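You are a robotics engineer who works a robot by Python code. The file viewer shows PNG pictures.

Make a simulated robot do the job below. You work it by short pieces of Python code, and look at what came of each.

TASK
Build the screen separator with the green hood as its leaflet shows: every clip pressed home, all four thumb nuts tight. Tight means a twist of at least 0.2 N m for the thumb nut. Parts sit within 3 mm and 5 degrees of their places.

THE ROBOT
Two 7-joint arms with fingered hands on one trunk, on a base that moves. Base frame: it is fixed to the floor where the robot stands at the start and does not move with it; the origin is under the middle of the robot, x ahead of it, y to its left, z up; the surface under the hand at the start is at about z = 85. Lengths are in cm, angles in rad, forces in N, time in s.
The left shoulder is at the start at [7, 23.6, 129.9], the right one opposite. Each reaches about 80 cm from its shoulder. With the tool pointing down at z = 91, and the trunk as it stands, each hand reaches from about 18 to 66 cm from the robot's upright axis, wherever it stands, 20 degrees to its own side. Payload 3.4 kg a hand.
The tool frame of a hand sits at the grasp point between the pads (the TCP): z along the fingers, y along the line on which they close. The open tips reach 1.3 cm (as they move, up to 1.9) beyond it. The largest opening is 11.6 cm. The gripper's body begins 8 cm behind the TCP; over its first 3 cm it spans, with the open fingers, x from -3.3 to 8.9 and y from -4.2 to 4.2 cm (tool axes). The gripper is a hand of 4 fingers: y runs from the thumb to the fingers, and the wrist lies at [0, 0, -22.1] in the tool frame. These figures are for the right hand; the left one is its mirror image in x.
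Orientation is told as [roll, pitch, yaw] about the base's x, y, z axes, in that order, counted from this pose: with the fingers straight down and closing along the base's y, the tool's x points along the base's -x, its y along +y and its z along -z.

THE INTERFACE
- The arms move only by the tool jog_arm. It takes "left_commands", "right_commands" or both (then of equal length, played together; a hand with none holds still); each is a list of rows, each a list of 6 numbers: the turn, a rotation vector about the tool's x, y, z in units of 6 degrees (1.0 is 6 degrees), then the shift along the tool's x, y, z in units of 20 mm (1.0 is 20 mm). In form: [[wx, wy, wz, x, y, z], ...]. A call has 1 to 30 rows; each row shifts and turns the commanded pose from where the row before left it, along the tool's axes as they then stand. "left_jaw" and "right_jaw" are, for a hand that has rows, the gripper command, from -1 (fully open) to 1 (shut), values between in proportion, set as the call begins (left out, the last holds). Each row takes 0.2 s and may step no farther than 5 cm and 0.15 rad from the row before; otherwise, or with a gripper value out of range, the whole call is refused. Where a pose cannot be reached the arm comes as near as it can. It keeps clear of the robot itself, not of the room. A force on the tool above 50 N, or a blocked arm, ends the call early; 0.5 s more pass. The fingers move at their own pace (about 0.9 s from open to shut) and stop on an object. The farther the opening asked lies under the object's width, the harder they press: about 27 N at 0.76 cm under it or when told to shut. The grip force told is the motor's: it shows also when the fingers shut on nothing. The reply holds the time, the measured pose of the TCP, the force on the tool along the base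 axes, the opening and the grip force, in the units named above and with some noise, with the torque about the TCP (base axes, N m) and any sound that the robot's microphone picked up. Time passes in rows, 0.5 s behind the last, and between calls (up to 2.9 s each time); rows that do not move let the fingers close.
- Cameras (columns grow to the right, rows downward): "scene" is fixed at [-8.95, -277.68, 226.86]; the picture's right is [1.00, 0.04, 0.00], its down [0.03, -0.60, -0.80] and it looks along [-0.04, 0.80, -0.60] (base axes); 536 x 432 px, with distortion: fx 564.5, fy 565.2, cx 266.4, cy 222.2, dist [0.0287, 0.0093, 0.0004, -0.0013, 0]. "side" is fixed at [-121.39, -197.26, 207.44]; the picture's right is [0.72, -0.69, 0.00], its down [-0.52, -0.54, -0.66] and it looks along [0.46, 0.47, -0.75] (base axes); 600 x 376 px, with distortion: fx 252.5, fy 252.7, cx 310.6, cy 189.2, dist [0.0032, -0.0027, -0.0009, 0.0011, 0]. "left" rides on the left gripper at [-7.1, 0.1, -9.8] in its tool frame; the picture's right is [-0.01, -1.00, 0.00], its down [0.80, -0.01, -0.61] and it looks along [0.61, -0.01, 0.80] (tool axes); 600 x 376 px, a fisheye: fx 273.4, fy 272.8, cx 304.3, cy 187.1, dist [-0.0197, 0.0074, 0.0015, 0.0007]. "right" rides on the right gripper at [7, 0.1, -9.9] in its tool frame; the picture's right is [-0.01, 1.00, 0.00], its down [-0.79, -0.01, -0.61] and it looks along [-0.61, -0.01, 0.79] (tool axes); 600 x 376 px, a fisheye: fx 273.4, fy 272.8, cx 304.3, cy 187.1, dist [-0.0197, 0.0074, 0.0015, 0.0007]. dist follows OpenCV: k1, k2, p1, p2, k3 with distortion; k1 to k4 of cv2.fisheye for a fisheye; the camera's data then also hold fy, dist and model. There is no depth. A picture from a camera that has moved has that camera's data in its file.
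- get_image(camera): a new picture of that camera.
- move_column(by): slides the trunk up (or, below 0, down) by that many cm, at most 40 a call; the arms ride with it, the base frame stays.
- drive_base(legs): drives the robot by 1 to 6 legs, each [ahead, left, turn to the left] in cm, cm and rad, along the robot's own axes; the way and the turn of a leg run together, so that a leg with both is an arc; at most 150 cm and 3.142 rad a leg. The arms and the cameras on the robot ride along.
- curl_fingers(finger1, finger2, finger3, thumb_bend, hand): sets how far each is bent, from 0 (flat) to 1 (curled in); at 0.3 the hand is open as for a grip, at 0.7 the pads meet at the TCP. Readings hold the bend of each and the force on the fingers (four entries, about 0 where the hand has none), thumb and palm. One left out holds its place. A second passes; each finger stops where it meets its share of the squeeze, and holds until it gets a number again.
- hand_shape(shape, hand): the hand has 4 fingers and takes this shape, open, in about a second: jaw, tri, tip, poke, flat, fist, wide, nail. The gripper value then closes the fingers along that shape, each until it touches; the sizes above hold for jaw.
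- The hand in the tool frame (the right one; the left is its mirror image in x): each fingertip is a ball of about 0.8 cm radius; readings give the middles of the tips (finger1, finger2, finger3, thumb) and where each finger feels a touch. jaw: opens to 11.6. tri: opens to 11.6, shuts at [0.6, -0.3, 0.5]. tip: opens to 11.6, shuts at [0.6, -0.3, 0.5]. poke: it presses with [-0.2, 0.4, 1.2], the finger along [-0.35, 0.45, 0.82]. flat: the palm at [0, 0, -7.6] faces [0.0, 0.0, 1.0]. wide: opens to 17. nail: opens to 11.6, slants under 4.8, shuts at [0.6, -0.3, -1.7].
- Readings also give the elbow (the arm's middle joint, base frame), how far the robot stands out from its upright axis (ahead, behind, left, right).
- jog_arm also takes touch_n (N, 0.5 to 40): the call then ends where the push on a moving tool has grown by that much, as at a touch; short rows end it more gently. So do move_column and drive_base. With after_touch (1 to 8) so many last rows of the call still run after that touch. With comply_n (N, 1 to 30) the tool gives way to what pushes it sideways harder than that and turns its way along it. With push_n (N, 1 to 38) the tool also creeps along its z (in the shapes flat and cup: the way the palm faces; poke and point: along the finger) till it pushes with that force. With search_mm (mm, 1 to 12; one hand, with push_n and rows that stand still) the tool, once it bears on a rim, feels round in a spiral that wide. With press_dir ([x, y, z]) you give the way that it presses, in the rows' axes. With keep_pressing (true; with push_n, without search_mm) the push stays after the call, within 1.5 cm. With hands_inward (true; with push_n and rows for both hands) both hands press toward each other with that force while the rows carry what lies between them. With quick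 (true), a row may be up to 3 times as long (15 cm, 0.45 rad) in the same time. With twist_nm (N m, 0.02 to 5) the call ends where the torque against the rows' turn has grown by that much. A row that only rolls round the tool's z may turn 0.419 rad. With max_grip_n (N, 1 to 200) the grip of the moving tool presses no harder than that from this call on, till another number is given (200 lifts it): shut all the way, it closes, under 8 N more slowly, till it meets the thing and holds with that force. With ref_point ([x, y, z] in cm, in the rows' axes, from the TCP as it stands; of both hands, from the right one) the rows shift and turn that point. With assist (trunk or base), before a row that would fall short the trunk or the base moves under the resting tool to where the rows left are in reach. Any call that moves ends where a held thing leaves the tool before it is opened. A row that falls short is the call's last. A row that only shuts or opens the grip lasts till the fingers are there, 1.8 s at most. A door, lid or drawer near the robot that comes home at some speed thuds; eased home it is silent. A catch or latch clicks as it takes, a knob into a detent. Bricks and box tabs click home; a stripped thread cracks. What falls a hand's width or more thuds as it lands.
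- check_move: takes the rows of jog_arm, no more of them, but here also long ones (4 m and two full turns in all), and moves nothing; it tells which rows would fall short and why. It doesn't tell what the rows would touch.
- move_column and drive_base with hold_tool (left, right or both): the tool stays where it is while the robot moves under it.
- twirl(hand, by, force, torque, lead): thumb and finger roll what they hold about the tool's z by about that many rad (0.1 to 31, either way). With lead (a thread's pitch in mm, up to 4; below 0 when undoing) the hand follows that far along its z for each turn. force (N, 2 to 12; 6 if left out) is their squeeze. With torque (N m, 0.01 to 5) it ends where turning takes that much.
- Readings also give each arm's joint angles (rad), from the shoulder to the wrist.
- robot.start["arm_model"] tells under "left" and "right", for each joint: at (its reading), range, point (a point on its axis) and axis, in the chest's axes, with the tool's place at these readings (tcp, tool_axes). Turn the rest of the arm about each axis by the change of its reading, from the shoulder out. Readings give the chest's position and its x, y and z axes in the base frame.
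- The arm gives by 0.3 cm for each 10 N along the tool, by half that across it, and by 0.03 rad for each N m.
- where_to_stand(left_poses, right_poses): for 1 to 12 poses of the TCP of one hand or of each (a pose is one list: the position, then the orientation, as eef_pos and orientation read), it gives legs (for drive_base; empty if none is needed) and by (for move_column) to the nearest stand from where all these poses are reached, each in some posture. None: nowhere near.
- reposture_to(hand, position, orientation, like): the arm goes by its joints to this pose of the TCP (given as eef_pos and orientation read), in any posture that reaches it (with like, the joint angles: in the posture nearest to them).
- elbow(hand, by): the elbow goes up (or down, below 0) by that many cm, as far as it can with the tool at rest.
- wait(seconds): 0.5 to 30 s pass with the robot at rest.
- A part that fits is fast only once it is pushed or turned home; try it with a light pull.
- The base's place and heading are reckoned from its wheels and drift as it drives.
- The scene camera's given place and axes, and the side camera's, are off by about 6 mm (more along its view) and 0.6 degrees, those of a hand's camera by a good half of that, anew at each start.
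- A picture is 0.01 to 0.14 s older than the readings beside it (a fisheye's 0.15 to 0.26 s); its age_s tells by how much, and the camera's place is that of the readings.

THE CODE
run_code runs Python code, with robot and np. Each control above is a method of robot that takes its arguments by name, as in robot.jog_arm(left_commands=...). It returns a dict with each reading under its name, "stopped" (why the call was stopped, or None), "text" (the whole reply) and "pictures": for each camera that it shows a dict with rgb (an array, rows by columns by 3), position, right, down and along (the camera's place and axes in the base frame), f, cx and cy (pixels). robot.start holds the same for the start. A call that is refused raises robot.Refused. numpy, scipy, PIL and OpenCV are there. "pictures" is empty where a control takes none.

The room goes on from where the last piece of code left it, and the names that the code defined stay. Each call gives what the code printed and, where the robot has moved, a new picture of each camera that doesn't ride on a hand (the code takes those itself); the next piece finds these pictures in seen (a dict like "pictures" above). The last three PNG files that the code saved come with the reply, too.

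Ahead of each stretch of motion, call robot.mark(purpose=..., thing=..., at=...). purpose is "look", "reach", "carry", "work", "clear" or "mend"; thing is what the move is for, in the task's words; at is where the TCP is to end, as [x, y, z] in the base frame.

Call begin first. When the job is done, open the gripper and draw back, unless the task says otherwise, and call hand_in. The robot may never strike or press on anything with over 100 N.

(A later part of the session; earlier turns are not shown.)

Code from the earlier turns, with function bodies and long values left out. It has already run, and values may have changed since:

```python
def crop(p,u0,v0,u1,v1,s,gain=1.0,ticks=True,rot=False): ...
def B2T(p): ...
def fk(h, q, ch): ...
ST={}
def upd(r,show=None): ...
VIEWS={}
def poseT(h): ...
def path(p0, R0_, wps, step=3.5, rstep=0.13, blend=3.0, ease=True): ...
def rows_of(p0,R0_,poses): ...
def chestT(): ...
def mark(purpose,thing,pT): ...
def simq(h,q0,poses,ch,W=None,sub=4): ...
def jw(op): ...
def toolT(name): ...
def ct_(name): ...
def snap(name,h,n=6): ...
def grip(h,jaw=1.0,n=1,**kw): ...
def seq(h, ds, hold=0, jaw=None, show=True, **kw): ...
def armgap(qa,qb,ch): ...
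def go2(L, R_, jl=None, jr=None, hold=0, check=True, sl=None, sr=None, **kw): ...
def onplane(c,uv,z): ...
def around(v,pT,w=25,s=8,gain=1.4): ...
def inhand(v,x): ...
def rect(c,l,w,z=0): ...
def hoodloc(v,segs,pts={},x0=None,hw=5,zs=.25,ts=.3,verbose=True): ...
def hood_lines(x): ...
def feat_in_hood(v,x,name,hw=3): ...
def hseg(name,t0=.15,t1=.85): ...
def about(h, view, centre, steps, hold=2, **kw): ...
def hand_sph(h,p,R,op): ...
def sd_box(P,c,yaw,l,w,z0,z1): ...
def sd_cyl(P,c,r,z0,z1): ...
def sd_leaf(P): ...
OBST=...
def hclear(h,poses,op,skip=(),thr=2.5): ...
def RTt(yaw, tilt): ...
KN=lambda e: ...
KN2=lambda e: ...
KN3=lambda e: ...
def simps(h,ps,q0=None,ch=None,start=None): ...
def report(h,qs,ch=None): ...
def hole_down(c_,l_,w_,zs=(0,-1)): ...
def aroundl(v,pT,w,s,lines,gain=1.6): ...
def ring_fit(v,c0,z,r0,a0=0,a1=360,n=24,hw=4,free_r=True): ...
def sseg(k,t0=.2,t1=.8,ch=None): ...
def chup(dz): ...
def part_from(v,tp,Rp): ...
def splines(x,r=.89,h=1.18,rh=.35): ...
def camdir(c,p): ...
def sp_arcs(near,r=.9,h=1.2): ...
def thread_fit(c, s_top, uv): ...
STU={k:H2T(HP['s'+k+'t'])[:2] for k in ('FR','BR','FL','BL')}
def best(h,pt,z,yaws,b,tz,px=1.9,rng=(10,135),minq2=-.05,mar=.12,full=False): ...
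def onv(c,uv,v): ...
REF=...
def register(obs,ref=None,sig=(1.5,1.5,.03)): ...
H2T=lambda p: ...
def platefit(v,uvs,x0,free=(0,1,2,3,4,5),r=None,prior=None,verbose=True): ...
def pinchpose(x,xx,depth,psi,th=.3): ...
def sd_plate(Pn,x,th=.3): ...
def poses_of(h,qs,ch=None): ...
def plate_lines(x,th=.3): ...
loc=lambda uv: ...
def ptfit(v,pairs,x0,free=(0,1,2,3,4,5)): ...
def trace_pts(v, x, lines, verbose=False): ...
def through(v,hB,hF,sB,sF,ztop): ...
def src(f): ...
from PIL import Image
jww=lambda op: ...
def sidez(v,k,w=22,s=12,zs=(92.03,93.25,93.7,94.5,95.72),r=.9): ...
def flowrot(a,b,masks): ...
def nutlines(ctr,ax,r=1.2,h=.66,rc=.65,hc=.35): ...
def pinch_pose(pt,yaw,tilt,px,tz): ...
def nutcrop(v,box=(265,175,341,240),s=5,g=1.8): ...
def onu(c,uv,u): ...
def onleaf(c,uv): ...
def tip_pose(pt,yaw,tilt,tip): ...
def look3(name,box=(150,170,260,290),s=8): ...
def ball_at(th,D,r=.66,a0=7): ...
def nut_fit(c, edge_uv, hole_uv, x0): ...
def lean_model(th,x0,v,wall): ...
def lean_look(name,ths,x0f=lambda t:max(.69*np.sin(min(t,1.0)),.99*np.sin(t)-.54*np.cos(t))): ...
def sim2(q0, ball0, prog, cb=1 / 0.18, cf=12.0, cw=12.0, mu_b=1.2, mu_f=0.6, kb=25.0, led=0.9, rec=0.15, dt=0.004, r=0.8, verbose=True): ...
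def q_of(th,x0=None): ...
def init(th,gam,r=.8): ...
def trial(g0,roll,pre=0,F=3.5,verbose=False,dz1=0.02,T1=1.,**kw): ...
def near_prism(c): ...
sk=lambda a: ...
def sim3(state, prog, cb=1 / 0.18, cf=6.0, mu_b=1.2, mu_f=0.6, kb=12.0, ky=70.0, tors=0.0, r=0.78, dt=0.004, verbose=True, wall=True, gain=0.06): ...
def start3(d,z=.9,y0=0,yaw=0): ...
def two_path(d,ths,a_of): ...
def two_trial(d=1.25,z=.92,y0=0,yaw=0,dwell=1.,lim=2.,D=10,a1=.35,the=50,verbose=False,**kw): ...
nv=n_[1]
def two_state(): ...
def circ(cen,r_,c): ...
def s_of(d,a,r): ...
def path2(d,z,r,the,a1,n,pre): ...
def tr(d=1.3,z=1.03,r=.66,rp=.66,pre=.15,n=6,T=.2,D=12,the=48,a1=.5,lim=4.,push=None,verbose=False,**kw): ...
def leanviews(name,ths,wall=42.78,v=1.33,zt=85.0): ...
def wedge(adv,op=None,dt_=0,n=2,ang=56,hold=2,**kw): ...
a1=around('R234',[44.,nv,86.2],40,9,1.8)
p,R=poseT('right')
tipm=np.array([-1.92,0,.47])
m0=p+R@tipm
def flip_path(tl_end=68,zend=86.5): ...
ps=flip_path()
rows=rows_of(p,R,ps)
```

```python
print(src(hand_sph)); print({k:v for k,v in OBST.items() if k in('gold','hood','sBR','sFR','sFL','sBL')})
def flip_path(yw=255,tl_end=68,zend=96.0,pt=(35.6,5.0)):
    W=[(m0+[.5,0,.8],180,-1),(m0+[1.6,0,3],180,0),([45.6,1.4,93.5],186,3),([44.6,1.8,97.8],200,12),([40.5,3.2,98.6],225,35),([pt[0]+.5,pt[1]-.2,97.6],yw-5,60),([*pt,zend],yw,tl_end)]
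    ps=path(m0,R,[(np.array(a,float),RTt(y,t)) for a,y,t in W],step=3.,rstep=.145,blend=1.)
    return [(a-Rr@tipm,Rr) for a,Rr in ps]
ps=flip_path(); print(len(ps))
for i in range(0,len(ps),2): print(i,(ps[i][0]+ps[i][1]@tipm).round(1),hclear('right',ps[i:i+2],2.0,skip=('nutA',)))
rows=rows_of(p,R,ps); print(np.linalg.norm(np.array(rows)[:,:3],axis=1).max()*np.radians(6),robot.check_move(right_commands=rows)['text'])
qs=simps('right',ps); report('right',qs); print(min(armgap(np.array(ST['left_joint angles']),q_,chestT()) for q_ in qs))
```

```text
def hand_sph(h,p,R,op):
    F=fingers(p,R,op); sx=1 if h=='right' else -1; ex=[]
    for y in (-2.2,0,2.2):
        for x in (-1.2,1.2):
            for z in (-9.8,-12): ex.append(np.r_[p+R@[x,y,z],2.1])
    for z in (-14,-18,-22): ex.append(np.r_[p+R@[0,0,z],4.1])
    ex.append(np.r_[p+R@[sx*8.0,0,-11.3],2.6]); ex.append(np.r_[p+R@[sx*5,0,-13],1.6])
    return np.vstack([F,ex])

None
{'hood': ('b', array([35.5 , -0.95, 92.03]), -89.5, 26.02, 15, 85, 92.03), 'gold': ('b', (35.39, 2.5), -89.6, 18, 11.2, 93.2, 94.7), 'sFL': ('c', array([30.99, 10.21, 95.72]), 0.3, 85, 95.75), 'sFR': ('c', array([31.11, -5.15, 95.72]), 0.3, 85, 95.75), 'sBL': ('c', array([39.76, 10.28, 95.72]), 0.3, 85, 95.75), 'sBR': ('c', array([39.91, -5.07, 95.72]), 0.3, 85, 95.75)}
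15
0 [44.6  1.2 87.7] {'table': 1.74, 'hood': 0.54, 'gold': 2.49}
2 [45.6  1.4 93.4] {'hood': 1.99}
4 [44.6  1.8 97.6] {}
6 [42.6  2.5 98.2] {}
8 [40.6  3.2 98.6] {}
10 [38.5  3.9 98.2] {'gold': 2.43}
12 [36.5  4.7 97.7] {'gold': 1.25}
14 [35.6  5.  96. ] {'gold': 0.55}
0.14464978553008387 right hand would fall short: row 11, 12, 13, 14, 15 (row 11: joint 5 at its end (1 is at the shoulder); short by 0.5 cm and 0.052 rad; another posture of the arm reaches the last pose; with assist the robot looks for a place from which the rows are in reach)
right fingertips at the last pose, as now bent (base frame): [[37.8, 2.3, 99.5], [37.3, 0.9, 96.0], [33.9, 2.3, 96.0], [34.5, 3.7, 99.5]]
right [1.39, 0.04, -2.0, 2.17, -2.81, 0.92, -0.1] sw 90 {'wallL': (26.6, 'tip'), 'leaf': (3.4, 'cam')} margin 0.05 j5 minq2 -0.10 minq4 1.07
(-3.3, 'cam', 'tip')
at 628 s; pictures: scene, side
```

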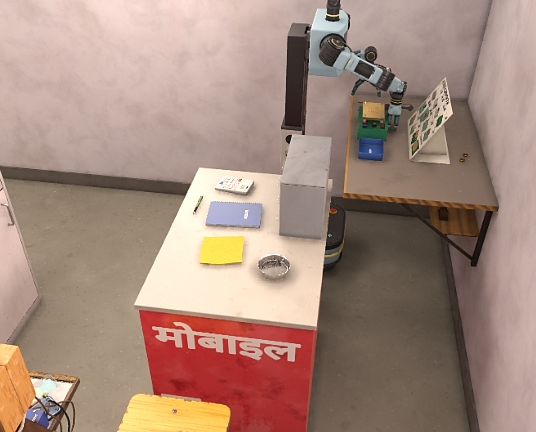

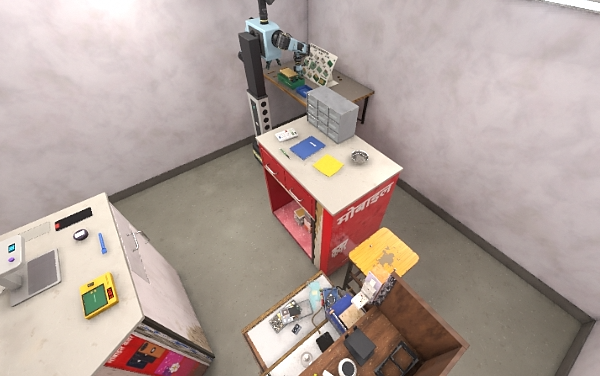

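```python
pl,Rl=poseT('left'); HL=hand_sph('left',pl,Rl,12.9)
def handgap(ps,op=2.):
    P=np.vstack([hand_sph('right',a,b,op) for a,b in ps]); return round(float((np.linalg.norm(P[:,None,:3]-HL[None,:,:3],axis=2)-P[:,3:4]-HL[None,:,3]).min()),1)
def flip_path(yw=255,tl_end=68,zend=96.0,pt=(35.6,5.0),k=.55):
    W=[(m0+[.5,0,.8],180,-1),(m0+[1.6,0,3],180,0),([45.6,1.4,93.5],186,3),([44.6,1.8,97.8],200,10),([40.5,(1.8+pt[1])/2,98.6],200+(yw-200)*k,30),([pt[0]+.5,pt[1]-.2,97.6],yw-3,60),([*pt,zend],yw,tl_end)]
    ps=path(m0,R,[(np.array(a,float),RTt(y,t)) for a,y,t in W],step=3.,rstep=.145,blend=1.)
    return [(a-Rr@tipm,Rr) for a,Rr in ps]
for yw in (255,270,285,300):
  for pt in ((35.6,5.),(36.5,2.)):
    ps=flip_path(yw,pt=pt,k=.7); t_=robot.check_move(right_commands=rows_of(p,R,ps))['text'].split('\n')[0][:110]
    print(yw,pt,len(ps),t_,handgap(ps),hclear('right',ps[3:],2.,skip=('nutA',))); report('right',simps('right',ps))
```

```text
255 (35.6, 5.0) 16 every row is in reach 7.0 {'gold': 0.55}
right [0.43, 0.62, -1.45, 1.94, -2.84, 0.21, -1.35] sw 130 {'wallL': (33.8, 'cam'), 'leaf': (3.3, 'cam')} margin 0.02 j5 minq2 -0.10 minq4 1.07
255 (36.5, 2.0) 16 every row is in reach 8.7 {'gold': 0.55, 'sFR': 2.02, 'sBR': 1.25}
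right [0.5, 0.72, -1.5, 1.97, -2.84, 0.14, -1.29] sw 120 {'wallL': (34.2, 'knuckle'), 'leaf': (3.3, 'cam')} margin 0.02 j5 minq2 -0.10 minq4 1.07
270 (35.6, 5.0) 17 every row is in reach 7.6 {'gold': 0.55}
right [0.98, 0.55, -1.93, 1.82, -2.84, -0.07, -1.04] sw 96 {'wallL': (33.5, 'cam'), 'leaf': (3.4, 'cam')} margin 0.03 j5 minq2 -0.10 minq4 1.07
270 (36.5, 2.0) 17 every row is in reach 8.9 {'gold': 0.55, 'sFR': 1.8, 'sBR': 1.64}
right [1.04, 0.63, -1.98, 1.84, -2.84, -0.14, -1.03] sw 90 {'wallL': (34.2, 'knuckle'), 'leaf': (3.4, 'cam')} margin 0.02 j5 minq2 -0.10 minq4 1.07
285 (35.6, 5.0) 19 every row is in reach 8.0 {'gold': 0.55}
right [1.51, 0.13, -2.54, 1.65, -2.08, -0.6, -1.4] sw 49 {'wallL': (33.2, 'cam'), 'leaf': (3.3, 'cam')} margin 0.02 j3 minq2 -0.10 minq4 1.07
285 (36.5, 2.0) 19 every row is in reach 9.2 {'gold': 0.55, 'sFR': 1.99}
right [1.51, 0.23, -2.54, 1.66, -2.21, -0.61, -1.33] sw 49 {'wallL': (34.1, 'cam'), 'leaf': (3.3, 'cam')} margin 0.02 j3 minq2 -0.10 minq4 1.07
300 (35.6, 5.0) 20 every row is in reach 8.3 {'gold': 0.55}
right [0.4, 0.31, -0.96, 1.61, -1.56, 1.21, -2.96] sw 144 {'wallL': (32.9, 'cam'), 'leaf': (3.4, 'cam')} margin 0.04 j7 minq2 -0.10 minq4 1.07
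300 (36.5, 2.0) 20 every row is in reach 9.4 {'gold': 0.55}
right [0.32, 0.44, -0.81, 1.73, -1.55, 1.23, -2.98] sw 142 {'wallL': (33.9, 'cam'), 'leaf': (3.4, 'cam')} margin 0.02 j7 minq2 -0.10 minq4 1.07
at 628 s; pictures: scene, side
```

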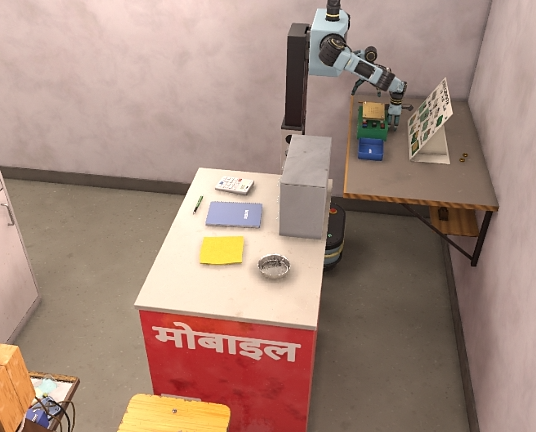

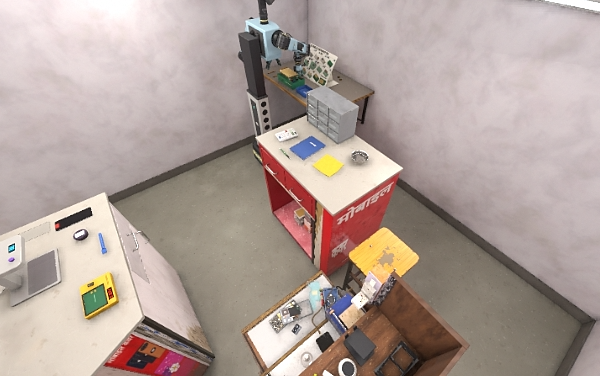

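```python
for yw,tl,pt in ((240,64,(36.5,3.)),(250,64,(36.5,3.)),(255,64,(36.5,3.)),(260,64,(36.5,3.)),(250,64,(36.,5.5))):
    ps=flip_path(yw,tl,pt=pt,k=.75); a0,R0_=ps[-1]; m1=a0+R0_@tipm
    back=[(a-Rr@tipm,Rr) for a,Rr in path(m1,R0_,[(m1+[0,-.5,1.5],RTt(yw,0))],step=3,rstep=.145)]
    t1=robot.check_move(right_commands=rows_of(p,R,ps))['text'].split('\n')[0][:150]; t2=robot.check_move(right_commands=rows_of(p,R,ps+back))['text'].split('\n')[0][:150]
    qs=simps('right',ps+back); Q_=np.array(qs)
    print(yw,pt,len(ps),t1,'|',t2,handgap(ps),hclear('right',ps[3:],2.,skip=('nutA',))); print(Q_[len(ps)].round(2),Q_[-1].round(2),np.abs(np.diff(Q_,axis=0)).max().round(2))
```

```text
240 (36.5, 3.0) 15 right hand would fall short: row 12, 13, 14, 15 (row 12: joint 5 at its end (1 is at the shoulder); short by 0.5 cm and 0.07 rad; another posture of t | right hand would fall short: row 12, 13, 14, 15 (row 12: joint 5 at its end (1 is at the shoulder); short by 0.5 cm and 0.07 rad; another posture of t 7.9 {'gold': 0.55, 'sBR': 2.06}
[ 1.35  0.3  -2.06  2.18 -2.79  0.93 -0.2 ] [ 1.43 -0.1  -1.94  1.58 -1.72  1.22 -0.89] 0.27
250 (36.5, 3.0) 15 every row is in reach | every row is in reach 8.1 {'gold': 0.55, 'sBR': 2.06}
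[ 0.29  0.61 -1.27  2.04 -2.78  0.48 -1.46] [ 0.73 -0.06 -1.33  1.59 -2.43  1.79 -1.36] 0.7
255 (36.5, 3.0) 16 every row is in reach | every row is in reach 8.2 {'gold': 0.55, 'sBR': 2.12}
[ 0.6   0.66 -1.55  2.01 -2.79  0.37 -1.26] [ 1.03 -0.02 -1.59  1.59 -2.11  1.57 -1.27] 0.4
260 (36.5, 3.0) 16 every row is in reach | every row is in reach 8.3 {'gold': 0.55, 'sBR': 2.16}
[ 0.85  0.64 -1.77  1.98 -2.79  0.26 -1.12] [ 1.33 -0.07 -1.85  1.59 -1.83  1.32 -1.24] 0.26
250 (36.0, 5.5) 15 every row is in reach | every row is in reach 6.6 {'gold': 0.55}
[-0.02  0.4  -0.98  2.   -2.66  0.63 -1.9 ] [ 0.45 -0.25 -1.1   1.49 -2.83  1.9  -1.6 ] 1.01
at 628 s; pictures: scene, side
```

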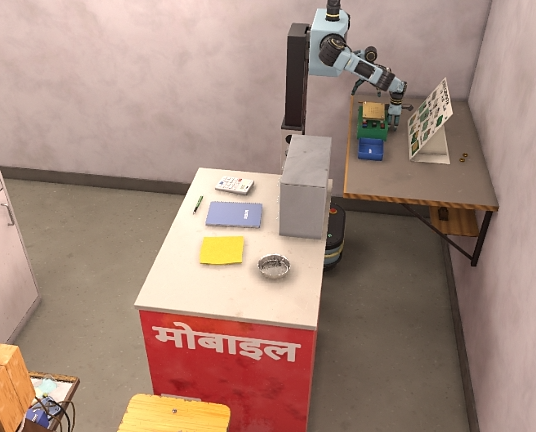

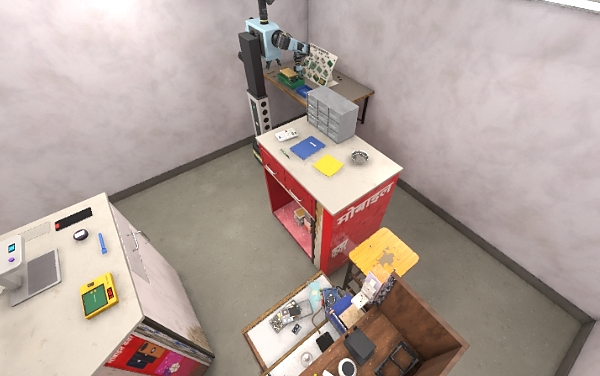

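```python
mid,F=wedge(.06,n=1,ang=60,hold=2,right_jaw=1.0,max_grip_n=16)
snap('R235','right'); c=ct_('R235'); a1=around('R235',[44.,nv,86.2],40,9,1.8)
Image.fromarray(a1).save('/tmp/a.png'); print(ST['right_fingertips'])
```

```text
t 629.9 F [-0.5  0.7 -0.6] op 0.36 gf 15.6 ff [0.1, 13.6, 13.6, 0.0] tilt -1.4 None
balls [[43.91, -0.49, 86.27], [43.81, 2.91, 86.29]] d 1.70 near [ 0.54 -0.38] touch [(1, [0.0, 0.61, 0.01]), (2, [-0.02, -0.42, 0.02])]
[[1.92, 0.54, 0.51], [-1.82, 1.72, 0.42], [-1.92, -1.68, 0.41], [1.88, -0.38, 0.34]]
at 630 s; pictures: scene, side, a.png
```

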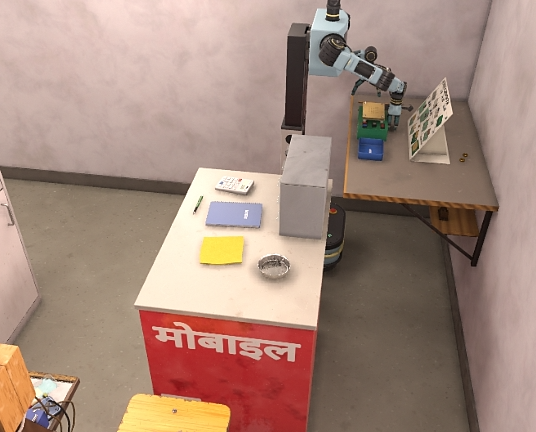

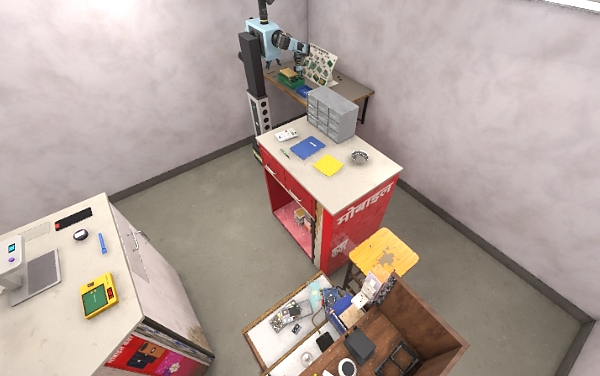

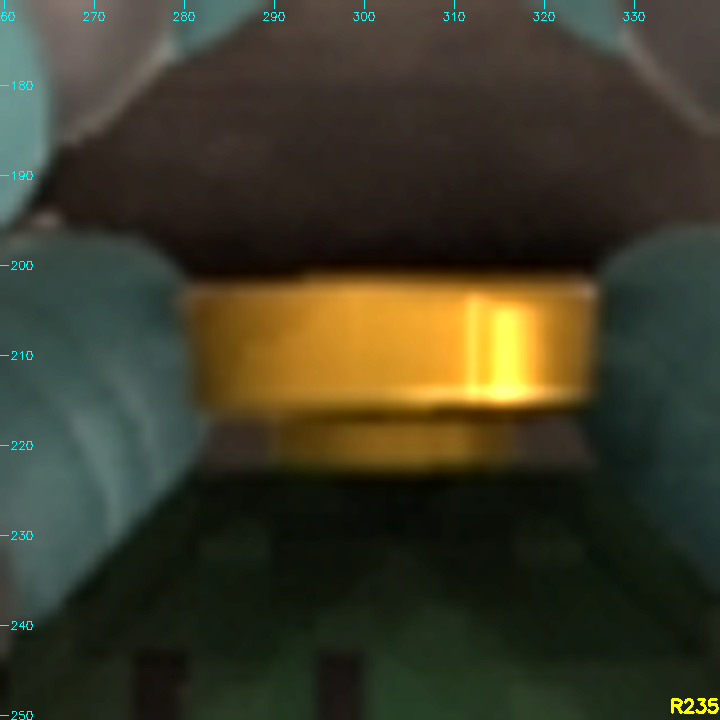

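```python
p,R=poseT('right'); tipm=np.array([-1.88,0,.42]); m0=p+R@tipm
ps=flip_path(260,67,zend=96.4,pt=(36.3,3.),k=.75); rows=rows_of(p,R,ps); t1=robot.check_move(right_commands=rows)['text']; print(t1)
assert 'every row is in reach' in t1
mark('mend','thumb nut',ps[-1][0])
r=upd(robot.jog_arm(right_commands=rows),'right'); mid=two_state()
snap('R236','right'); c=ct_('R236'); Pv,Rv=toolT('R236')
Image.fromarray(around('R236',Pv+Rv@tipm,40,9,1.5)).save('/tmp/a.png'); Image.fromarray(VIEWS['R236']['p']['rgb']).resize((1200,752)).save('/tmp/b.png')
```

```text
every row is in reach
right fingertips at the last pose, as now bent (base frame): [[37.2, 0.9, 99.9], [37.8, -0.9, 96.4], [34.5, 0.0, 96.4], [36.2, 1.1, 99.9]]
right t 633.8 T [36.31  3.39 98.39] rpyT [ -0.06  66.75 -99.9 ] F [-0.63  0.23 -0.4 ] M [ 0.02 -0.02 -0.01] open 0.36 gf 16.1 ff [0.1, 13.5, 13.5, 0.0, 0.0, 0.1]
    q [ 0.74  0.68 -1.7   1.94 -2.88  0.11 -1.12] sw 109 elbT [ 27.18 -44.62 118.42] {'leaf': (17.1, 'knuckle'), 'wallL': (37.2, 'tip'), 'wallB': (48.3, 'knuckle'), 'stud': (2.6, 'knuckle')} chestT [  5.41  -5.83 135.71] hd -0.2
     ['right_touch: [-, [-1.93, 1.1, 0.37], [-2.02, -1.24, 0.34], -]', "right joints allow a turn about the tool's z of: [5.934, -1.745]", 'stops so far: 1']
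balls [[37.78, 2.77, 96.45], [34.58, 3.3, 96.46]] d 1.62 near [ 0.54 -0.38] touch [(1, [-0.46, 0.01, 0.02]), (2, [0.42, -0.18, -0.06])]
at 634 s; pictures: scene, side, a.png, b.png
```

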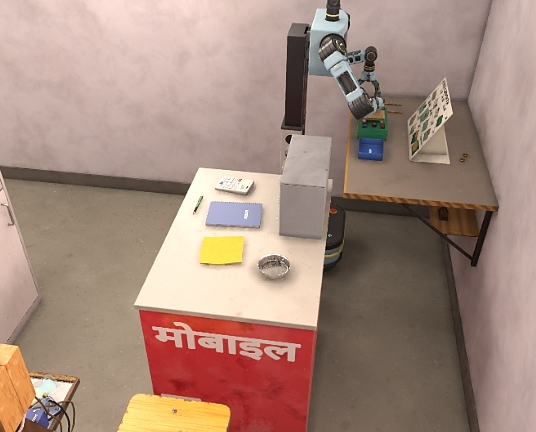

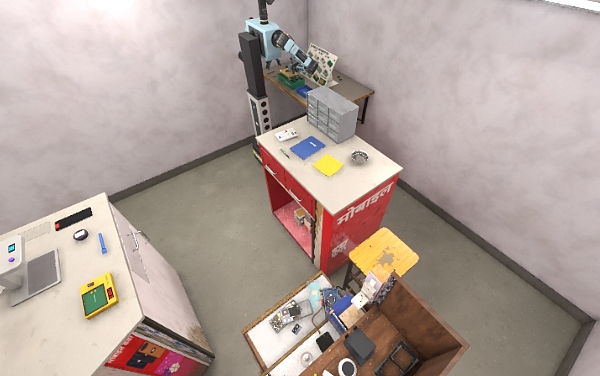

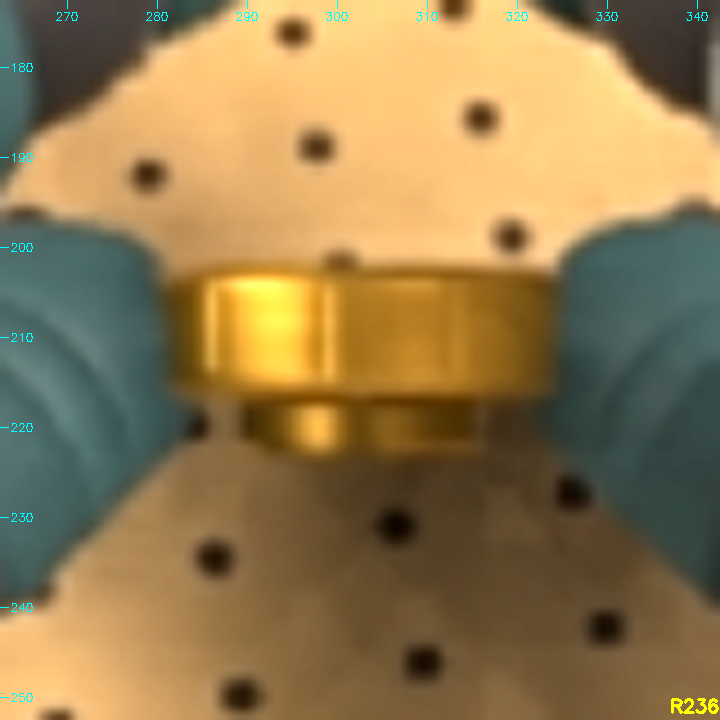

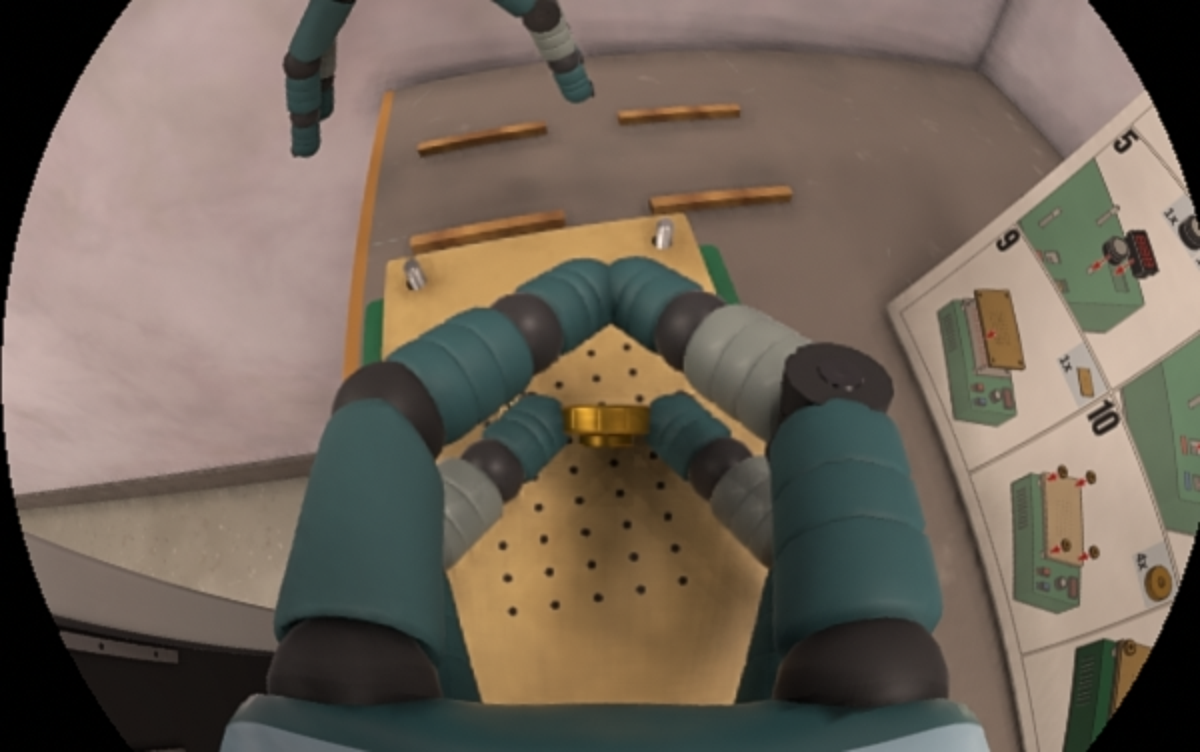

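```python
r=seq('right',[(0,0,-.25),(0,0,-.15),(0,0,-.1),(0,0,-.08),(0,0,-.08),(0,0,-.08)],touch_n=2.); mid=two_state()
if mid[2]<96.1:
    r=grip('right',jw(3.8),n=2); mid=two_state()
snap('R237','right'); c=ct_('R237'); Pv,Rv=toolT('R237')
Image.fromarray(around('R237',Pv+Rv@tipm,50,8,1.3)).save('/tmp/a.png')
```

```text
right t 635.3 T [36.36  3.33 97.81] rpyT [  -0.06   66.75 -100.02] F [ 0.17 -0.58  0.6 ] M [-0.03  0.04  0.02] open 0.36 gf 15.8 ff [0.0, 13.9, 14.0, 0.0, 0.1, 0.0]
    q [ 0.7   0.68 -1.67  1.93 -2.73  0.11 -1.29] sw 111 elbT [ 26.52 -44.41 117.58] {'leaf': (17.0, 'knuckle'), 'wallL': (37.1, 'tip'), 'wallB': (48.4, 'knuckle'), 'stud': (2.4, 'knuckle')} chestT [  5.4   -5.83 135.66] hd -0.2
    STOPPED: stopped in row 5 (right hand): the force on the tool changed by as much as was asked; the commanded pose now lies on the row's line, as far along as the tool got
     ['right_touch: [-, [-1.91, 1.12, 0.43], [-1.91, -1.16, 0.45], -]', "right joints allow a turn about the tool's z of: [5.934, -1.745]", 'stops so far: 1', "stopped in row 5 (right hand): the force on the tool changed by as much as was asked; the commanded pose now lies on the row's line, as far along as the tool got"]
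balls [[37.84, 2.71, 95.87], [34.64, 3.25, 95.88]] d 1.62 near [ 0.54 -0.38] touch [(1, [-0.43, 0.07, 0.01]), (2, [0.52, -0.05, -0.01])]
right t 636.5 T [36.35  3.31 97.77] rpyT [  -0.06   66.75 -100.02] F [0.4  0.85 0.  ] M [-0.01  0.02 -0.01] open 3.77 gf 0.0 ff [0.1, 0.0, 0.0, 0.0, 0.0, 0.0]
    q [ 0.7   0.68 -1.67  1.93 -2.73  0.11 -1.29] sw 111 elbT [ 26.52 -44.41 117.58] {'leaf': (17.0, 'knuckle'), 'wallL': (37.1, 'tip'), 'wallB': (48.5, 'knuckle'), 'stud': (2.3, 'knuckle')} chestT [  5.38  -5.84 135.67] hd -0.2
     ['left_mean force: [0.08, -0.09, -0.03]', 'right_mean force: [-0.14, -0.04, 0.24]', "right joints allow a turn about the tool's z of: [5.934, -1.745]", 'stops so far: 1']
    tips [[1.93, 2.74, 0.43], [-1.87, 2.67, 0.46], [-1.9, -2.82, 0.49], [1.97, -2.68, 0.52]]
balls [[38.92, 2.54, 95.87], [33.52, 3.5, 95.83]] d 2.75 near [ 2.74 -2.68] touch []
at 637 s; pictures: scene, side, a.png
```

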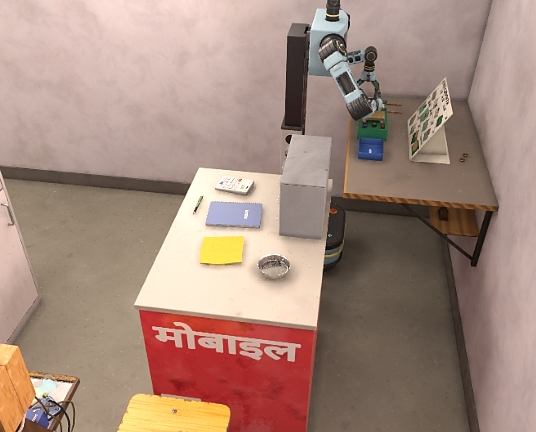

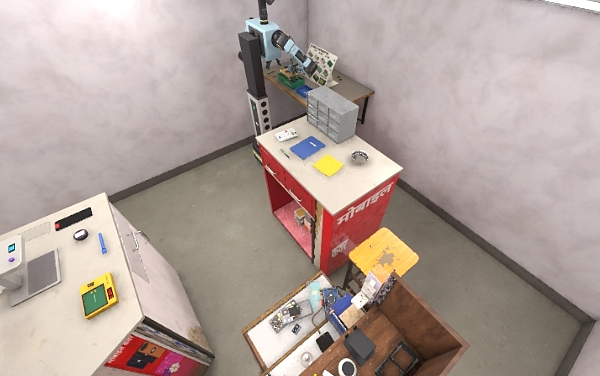

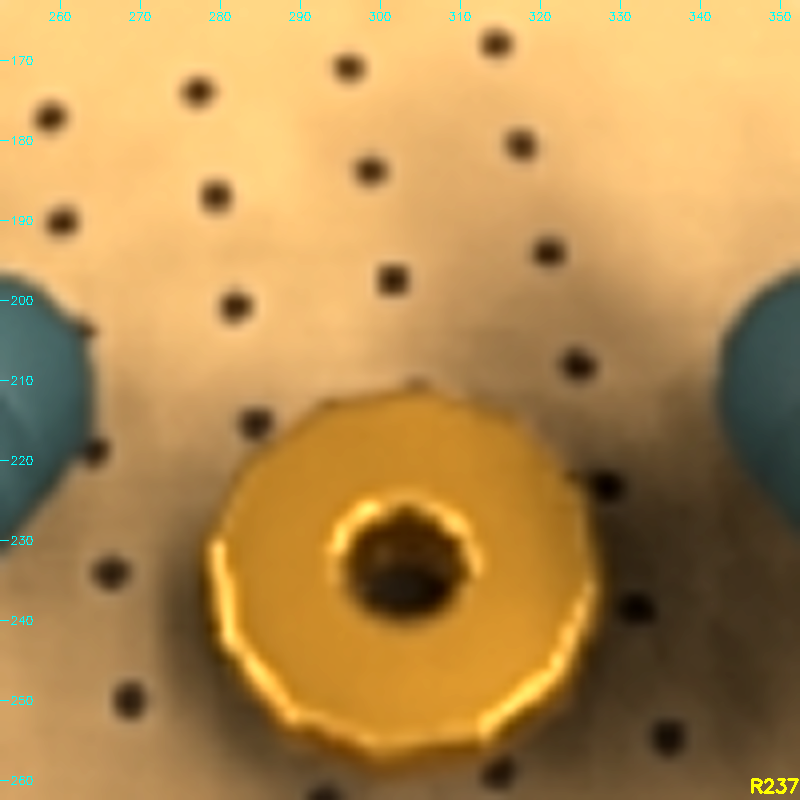

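```python
vs=[(305,211.3),(316.5,214.5),(324.3,223),(327,235),(323,246),(313,254),(300.5,255.7),(289,252),(281,242),(279,230.5),(284,219.3),(293.3,213)]
def gon(c,vs,z):
    P=np.array([onplane(c,uv,z) for uv in vs]); ctr=P.mean(0); d=P-ctr; ang=np.arctan2(d[:,1],d[:,0]); a=np.degrees(np.angle(np.exp(12j*ang).mean()))/12
    print('centre',ctr.round(2),'R',np.hypot(d[:,0],d[:,1]).round(2),'vertex at %.1f, flats at %.1f'%(a,(a+15)%30)); return ctr,(a+15)%30
nA,fA=gon(c,vs,95.66)
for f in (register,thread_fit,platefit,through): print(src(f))
print(STU,REF.keys() if isinstance(REF,dict) else REF)
Image.fromarray(VIEWS['R237']['p']['rgb']).resize((1200,752)).save('/tmp/b.png')
```

```text
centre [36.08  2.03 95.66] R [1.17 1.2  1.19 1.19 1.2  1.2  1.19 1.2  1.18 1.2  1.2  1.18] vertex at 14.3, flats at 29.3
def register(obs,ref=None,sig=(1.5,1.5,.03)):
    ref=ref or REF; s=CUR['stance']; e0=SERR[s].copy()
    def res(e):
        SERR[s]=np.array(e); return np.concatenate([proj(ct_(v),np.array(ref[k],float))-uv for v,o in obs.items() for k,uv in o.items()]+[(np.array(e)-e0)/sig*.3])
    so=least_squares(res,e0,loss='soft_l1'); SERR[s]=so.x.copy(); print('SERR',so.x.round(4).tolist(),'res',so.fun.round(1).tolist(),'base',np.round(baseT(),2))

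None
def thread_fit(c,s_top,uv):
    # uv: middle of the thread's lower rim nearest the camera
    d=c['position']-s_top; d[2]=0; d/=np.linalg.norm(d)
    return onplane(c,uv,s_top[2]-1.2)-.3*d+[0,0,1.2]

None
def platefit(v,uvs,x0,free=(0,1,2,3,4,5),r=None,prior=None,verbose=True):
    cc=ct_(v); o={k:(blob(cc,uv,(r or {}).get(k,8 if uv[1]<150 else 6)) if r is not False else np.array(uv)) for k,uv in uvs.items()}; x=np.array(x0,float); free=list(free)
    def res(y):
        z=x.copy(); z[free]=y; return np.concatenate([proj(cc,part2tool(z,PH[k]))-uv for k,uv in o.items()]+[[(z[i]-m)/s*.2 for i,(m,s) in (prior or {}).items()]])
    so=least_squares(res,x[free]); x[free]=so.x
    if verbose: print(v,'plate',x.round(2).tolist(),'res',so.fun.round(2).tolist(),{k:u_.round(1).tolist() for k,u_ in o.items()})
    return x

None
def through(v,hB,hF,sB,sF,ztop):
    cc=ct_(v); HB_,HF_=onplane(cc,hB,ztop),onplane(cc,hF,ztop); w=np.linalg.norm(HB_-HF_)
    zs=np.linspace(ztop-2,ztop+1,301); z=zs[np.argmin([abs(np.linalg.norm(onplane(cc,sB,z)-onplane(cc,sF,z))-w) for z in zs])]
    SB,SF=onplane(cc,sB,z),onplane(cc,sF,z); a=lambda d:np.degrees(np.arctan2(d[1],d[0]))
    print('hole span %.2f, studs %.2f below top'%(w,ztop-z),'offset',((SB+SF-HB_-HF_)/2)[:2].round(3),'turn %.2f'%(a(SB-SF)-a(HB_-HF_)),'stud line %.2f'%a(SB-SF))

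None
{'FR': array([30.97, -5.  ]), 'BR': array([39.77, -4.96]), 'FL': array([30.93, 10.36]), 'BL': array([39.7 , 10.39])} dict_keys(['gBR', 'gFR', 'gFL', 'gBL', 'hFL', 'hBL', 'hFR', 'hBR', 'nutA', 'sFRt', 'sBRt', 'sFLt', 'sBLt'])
at 637 s; pictures: b.png
```

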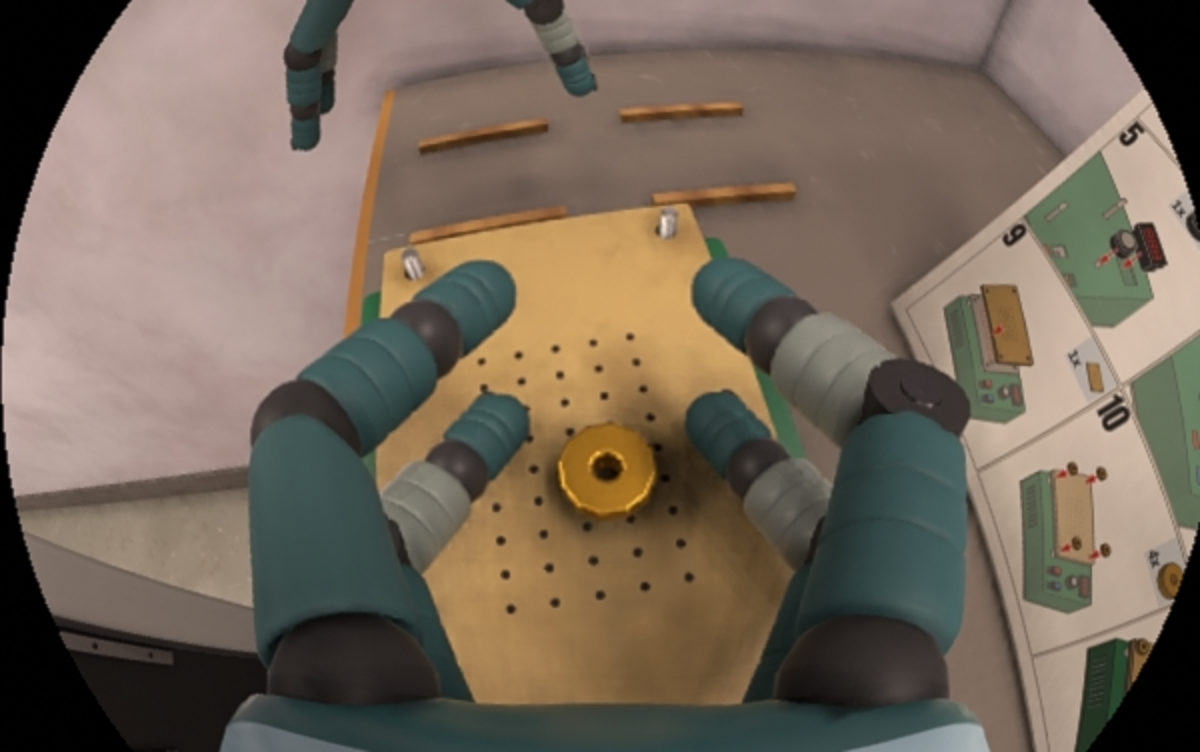

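```python
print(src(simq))
p,R=poseT('right'); tipm=np.array([-1.9,0,.48]); m0=p+R@tipm
def pp(m0,R,W,tipm=tipm,**kw):
    k=dict(step=3.,rstep=.145,blend=1.); k.update(kw)
    return [(a-Rr@tipm,Rr) for a,Rr in path(m0,R,[(np.array(a,float),RTt(y,t)) for a,y,t in W],**k)]
for yw in (269.3,299.3,329.3):
    ps=pp(m0,R,[([36.1,2.6,96.9],262,45),([*nA[:2],97.0],(yw+270)/2,12),([*nA[:2],96.0],yw,0)])
    t1=robot.check_move(right_commands=rows_of(p,R,ps))['text'].split('\n')[0][:150]; qs=simps('right',ps); print(yw,len(ps),t1,handgap(ps,3.8),hclear('right',ps,3.8,skip=('nutA',))); report('right',qs)
    for s_ in ('FR','BR'):
        p2=pp(ps[-1][0]+ps[-1][1]@tipm,ps[-1][1],[([*STU[s_],97.],yw,0)]+[([*STU[s_],96.5],y,0) for y in np.arange(yw-30,-40,-30)],rstep=.3)
        q2=simps('right',p2,q0=qs[-1],start=ps[-1]); 
        err=[np.linalg.norm(B2T(fk('right',q_,chestT())[0])-a[0]) if 'fk' in globals() else 0 for q_,a in zip(q2[1:],p2)]
        print('   ',s_,len(p2),np.array(q2)[::4].round(2).tolist())
```

```text
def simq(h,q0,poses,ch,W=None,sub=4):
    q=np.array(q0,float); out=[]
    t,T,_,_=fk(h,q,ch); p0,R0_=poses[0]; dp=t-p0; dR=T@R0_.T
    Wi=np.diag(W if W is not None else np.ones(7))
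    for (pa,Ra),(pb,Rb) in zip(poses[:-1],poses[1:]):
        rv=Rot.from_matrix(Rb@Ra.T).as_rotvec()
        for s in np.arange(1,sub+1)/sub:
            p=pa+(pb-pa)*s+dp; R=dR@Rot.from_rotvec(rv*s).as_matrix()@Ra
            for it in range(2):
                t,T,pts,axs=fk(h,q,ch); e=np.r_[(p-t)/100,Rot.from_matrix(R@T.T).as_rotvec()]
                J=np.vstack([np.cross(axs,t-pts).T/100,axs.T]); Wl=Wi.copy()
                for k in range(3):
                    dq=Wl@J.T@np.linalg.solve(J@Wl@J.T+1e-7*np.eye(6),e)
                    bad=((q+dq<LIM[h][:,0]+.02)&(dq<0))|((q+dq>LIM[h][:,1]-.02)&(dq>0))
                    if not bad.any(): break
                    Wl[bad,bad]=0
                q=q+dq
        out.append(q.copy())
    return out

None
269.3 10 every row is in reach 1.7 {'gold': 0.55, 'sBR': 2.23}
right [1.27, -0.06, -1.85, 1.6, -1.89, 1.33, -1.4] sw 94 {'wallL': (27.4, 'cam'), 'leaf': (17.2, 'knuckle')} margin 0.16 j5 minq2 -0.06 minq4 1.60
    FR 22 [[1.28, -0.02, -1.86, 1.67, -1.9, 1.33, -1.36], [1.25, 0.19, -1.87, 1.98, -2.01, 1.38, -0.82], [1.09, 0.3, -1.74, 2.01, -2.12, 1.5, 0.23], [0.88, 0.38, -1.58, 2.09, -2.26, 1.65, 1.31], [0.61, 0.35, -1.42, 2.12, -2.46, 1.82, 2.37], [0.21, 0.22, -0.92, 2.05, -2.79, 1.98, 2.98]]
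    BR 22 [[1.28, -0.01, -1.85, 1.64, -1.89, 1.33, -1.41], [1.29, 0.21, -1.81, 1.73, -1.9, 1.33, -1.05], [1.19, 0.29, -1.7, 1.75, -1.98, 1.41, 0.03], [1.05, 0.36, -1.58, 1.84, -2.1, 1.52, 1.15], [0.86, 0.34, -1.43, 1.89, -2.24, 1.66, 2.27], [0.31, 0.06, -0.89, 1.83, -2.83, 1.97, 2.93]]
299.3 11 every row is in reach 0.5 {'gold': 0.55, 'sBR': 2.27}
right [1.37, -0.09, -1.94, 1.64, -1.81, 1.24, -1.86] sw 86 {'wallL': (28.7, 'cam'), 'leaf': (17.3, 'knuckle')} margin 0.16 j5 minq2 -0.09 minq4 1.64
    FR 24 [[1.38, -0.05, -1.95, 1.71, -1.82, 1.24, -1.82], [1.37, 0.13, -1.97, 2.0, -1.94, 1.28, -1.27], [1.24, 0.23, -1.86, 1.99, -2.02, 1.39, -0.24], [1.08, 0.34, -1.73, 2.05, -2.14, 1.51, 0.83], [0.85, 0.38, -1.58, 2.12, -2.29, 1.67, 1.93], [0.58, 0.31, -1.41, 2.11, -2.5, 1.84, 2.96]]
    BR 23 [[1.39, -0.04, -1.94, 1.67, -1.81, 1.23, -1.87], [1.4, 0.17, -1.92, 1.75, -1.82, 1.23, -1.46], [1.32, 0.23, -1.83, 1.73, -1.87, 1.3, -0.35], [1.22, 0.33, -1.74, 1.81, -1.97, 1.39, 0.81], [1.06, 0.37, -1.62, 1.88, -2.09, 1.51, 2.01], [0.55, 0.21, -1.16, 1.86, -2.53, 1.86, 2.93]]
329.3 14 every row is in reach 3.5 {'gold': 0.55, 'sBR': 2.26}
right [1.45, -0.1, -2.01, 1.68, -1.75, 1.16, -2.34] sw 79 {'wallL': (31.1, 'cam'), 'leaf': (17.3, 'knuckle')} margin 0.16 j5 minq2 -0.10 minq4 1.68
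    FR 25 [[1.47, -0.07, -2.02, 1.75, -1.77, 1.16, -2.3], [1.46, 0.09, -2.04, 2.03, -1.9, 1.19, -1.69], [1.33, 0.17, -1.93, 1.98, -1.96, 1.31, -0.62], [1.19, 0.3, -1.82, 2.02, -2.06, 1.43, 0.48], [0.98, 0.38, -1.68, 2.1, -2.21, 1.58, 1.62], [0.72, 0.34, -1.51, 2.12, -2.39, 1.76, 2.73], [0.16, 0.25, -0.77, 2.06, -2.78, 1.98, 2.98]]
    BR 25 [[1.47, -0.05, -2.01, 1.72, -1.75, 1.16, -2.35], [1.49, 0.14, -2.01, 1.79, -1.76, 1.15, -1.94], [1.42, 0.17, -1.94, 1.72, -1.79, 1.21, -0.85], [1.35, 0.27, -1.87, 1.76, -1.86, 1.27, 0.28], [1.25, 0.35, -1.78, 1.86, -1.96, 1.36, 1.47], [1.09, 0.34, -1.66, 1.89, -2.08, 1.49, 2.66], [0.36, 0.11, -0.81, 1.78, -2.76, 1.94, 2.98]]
at 637 s; pictures: scene, side
```

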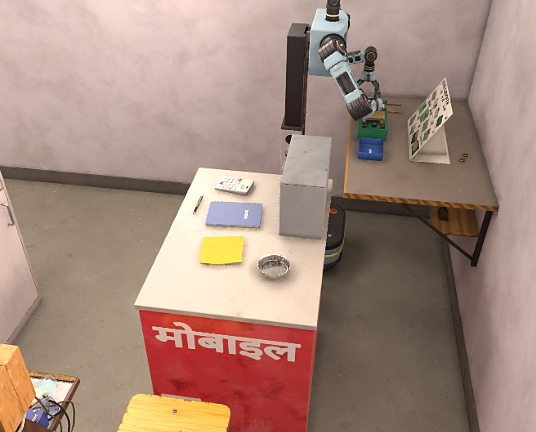

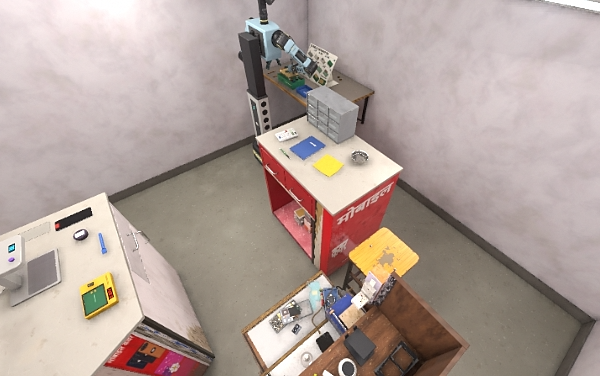

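```python
ps=pp(m0,R,[([36.1,2.6,96.9],262,45),([*nA[:2],96.9],285,12),([*nA[:2],95.85],299.3,0)])
pl,Rl=poseT('left'); n=len(ps); PL=[(pl+np.array([-2,8,3.])*min(1,(i+1)/6),Rl) for i in range(n)]
report('left',simps('left',PL))
mark('reach','thumb nut',ps[-1][0])
r=go2(PL,ps,jr=jw(3.4)); mid=two_state()
HL=hand_sph('left',*poseT('left'),12.9)
snap('R238','right'); c=ct_('R238'); Pv,Rv=toolT('R238')
Image.fromarray(crop(c,245,175,365,310,8,1.3)).save('/tmp/a.png'); Image.fromarray(VIEWS['R238']['p']['rgb']).resize((1200,752)).save('/tmp/b.png')
```

```text
left [-0.58, 0.22, 0.53, 2.37, 0.48, -1.9, -0.19] sw 148 {'wallL': (6.4, 'hand'), 'leaf': (21.2, 'tip')} margin 0.11 j6 minq2 0.17 minq4 2.37
left t 639.2 T [28.97 31.93 97.33] rpyT [  0.17  -0.17 -90.05] F [ 0.23 -0.27  0.  ] M [-0.01 -0.01  0.01] open 12.94 gf 0.1 ff [0.0, 0.0, 0.0, 0.0, 0.1, 0.0]
    q [-0.59  0.24  0.52  2.37  0.49 -1.88 -0.17] sw 146 elbT [ -0.31  25.63 112.25] {'leaf': (27.3, 'tip'), 'wallL': (6.4, 'hand'), 'wallB': (53.2, 'tip'), 'stud': (15.7, 'cam')} chestT [  5.51  -5.73 135.66] hd -0.2
right t 639.2 T [35.13  3.71 96.46] rpyT [  0.23   0.   -60.83] F [-0.74  0.31  0.1 ] M [-0.01  0.01 -0.02] open 3.3 gf 0.1 ff [0.1, 0.1, 0.0, 0.0, 0.0, 0.0]
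    q [ 1.32 -0.06 -1.91  1.64 -1.86  1.28 -1.87] sw 89 elbT [ 38.   -25.27 128.04] {'leaf': (18.3, 'knuckle'), 'wallL': (28.8, 'cam'), 'wallB': (45.3, 'elbow'), 'stud': (4.2, 'knuckle')} chestT [  5.51  -5.73 135.66] hd -0.2
     ["left joints allow a turn about the tool's z of: [3.316, -3.665]", "right joints allow a turn about the tool's z of: [5.411, -1.047]", 'stops so far: 1']
balls [[38.19, 3.25, 96.02], [33.89, 0.78, 95.88]] d 2.48 near [ 2.54 -2.54] touch []
at 639 s; pictures: scene, side, a.png, b.png
```

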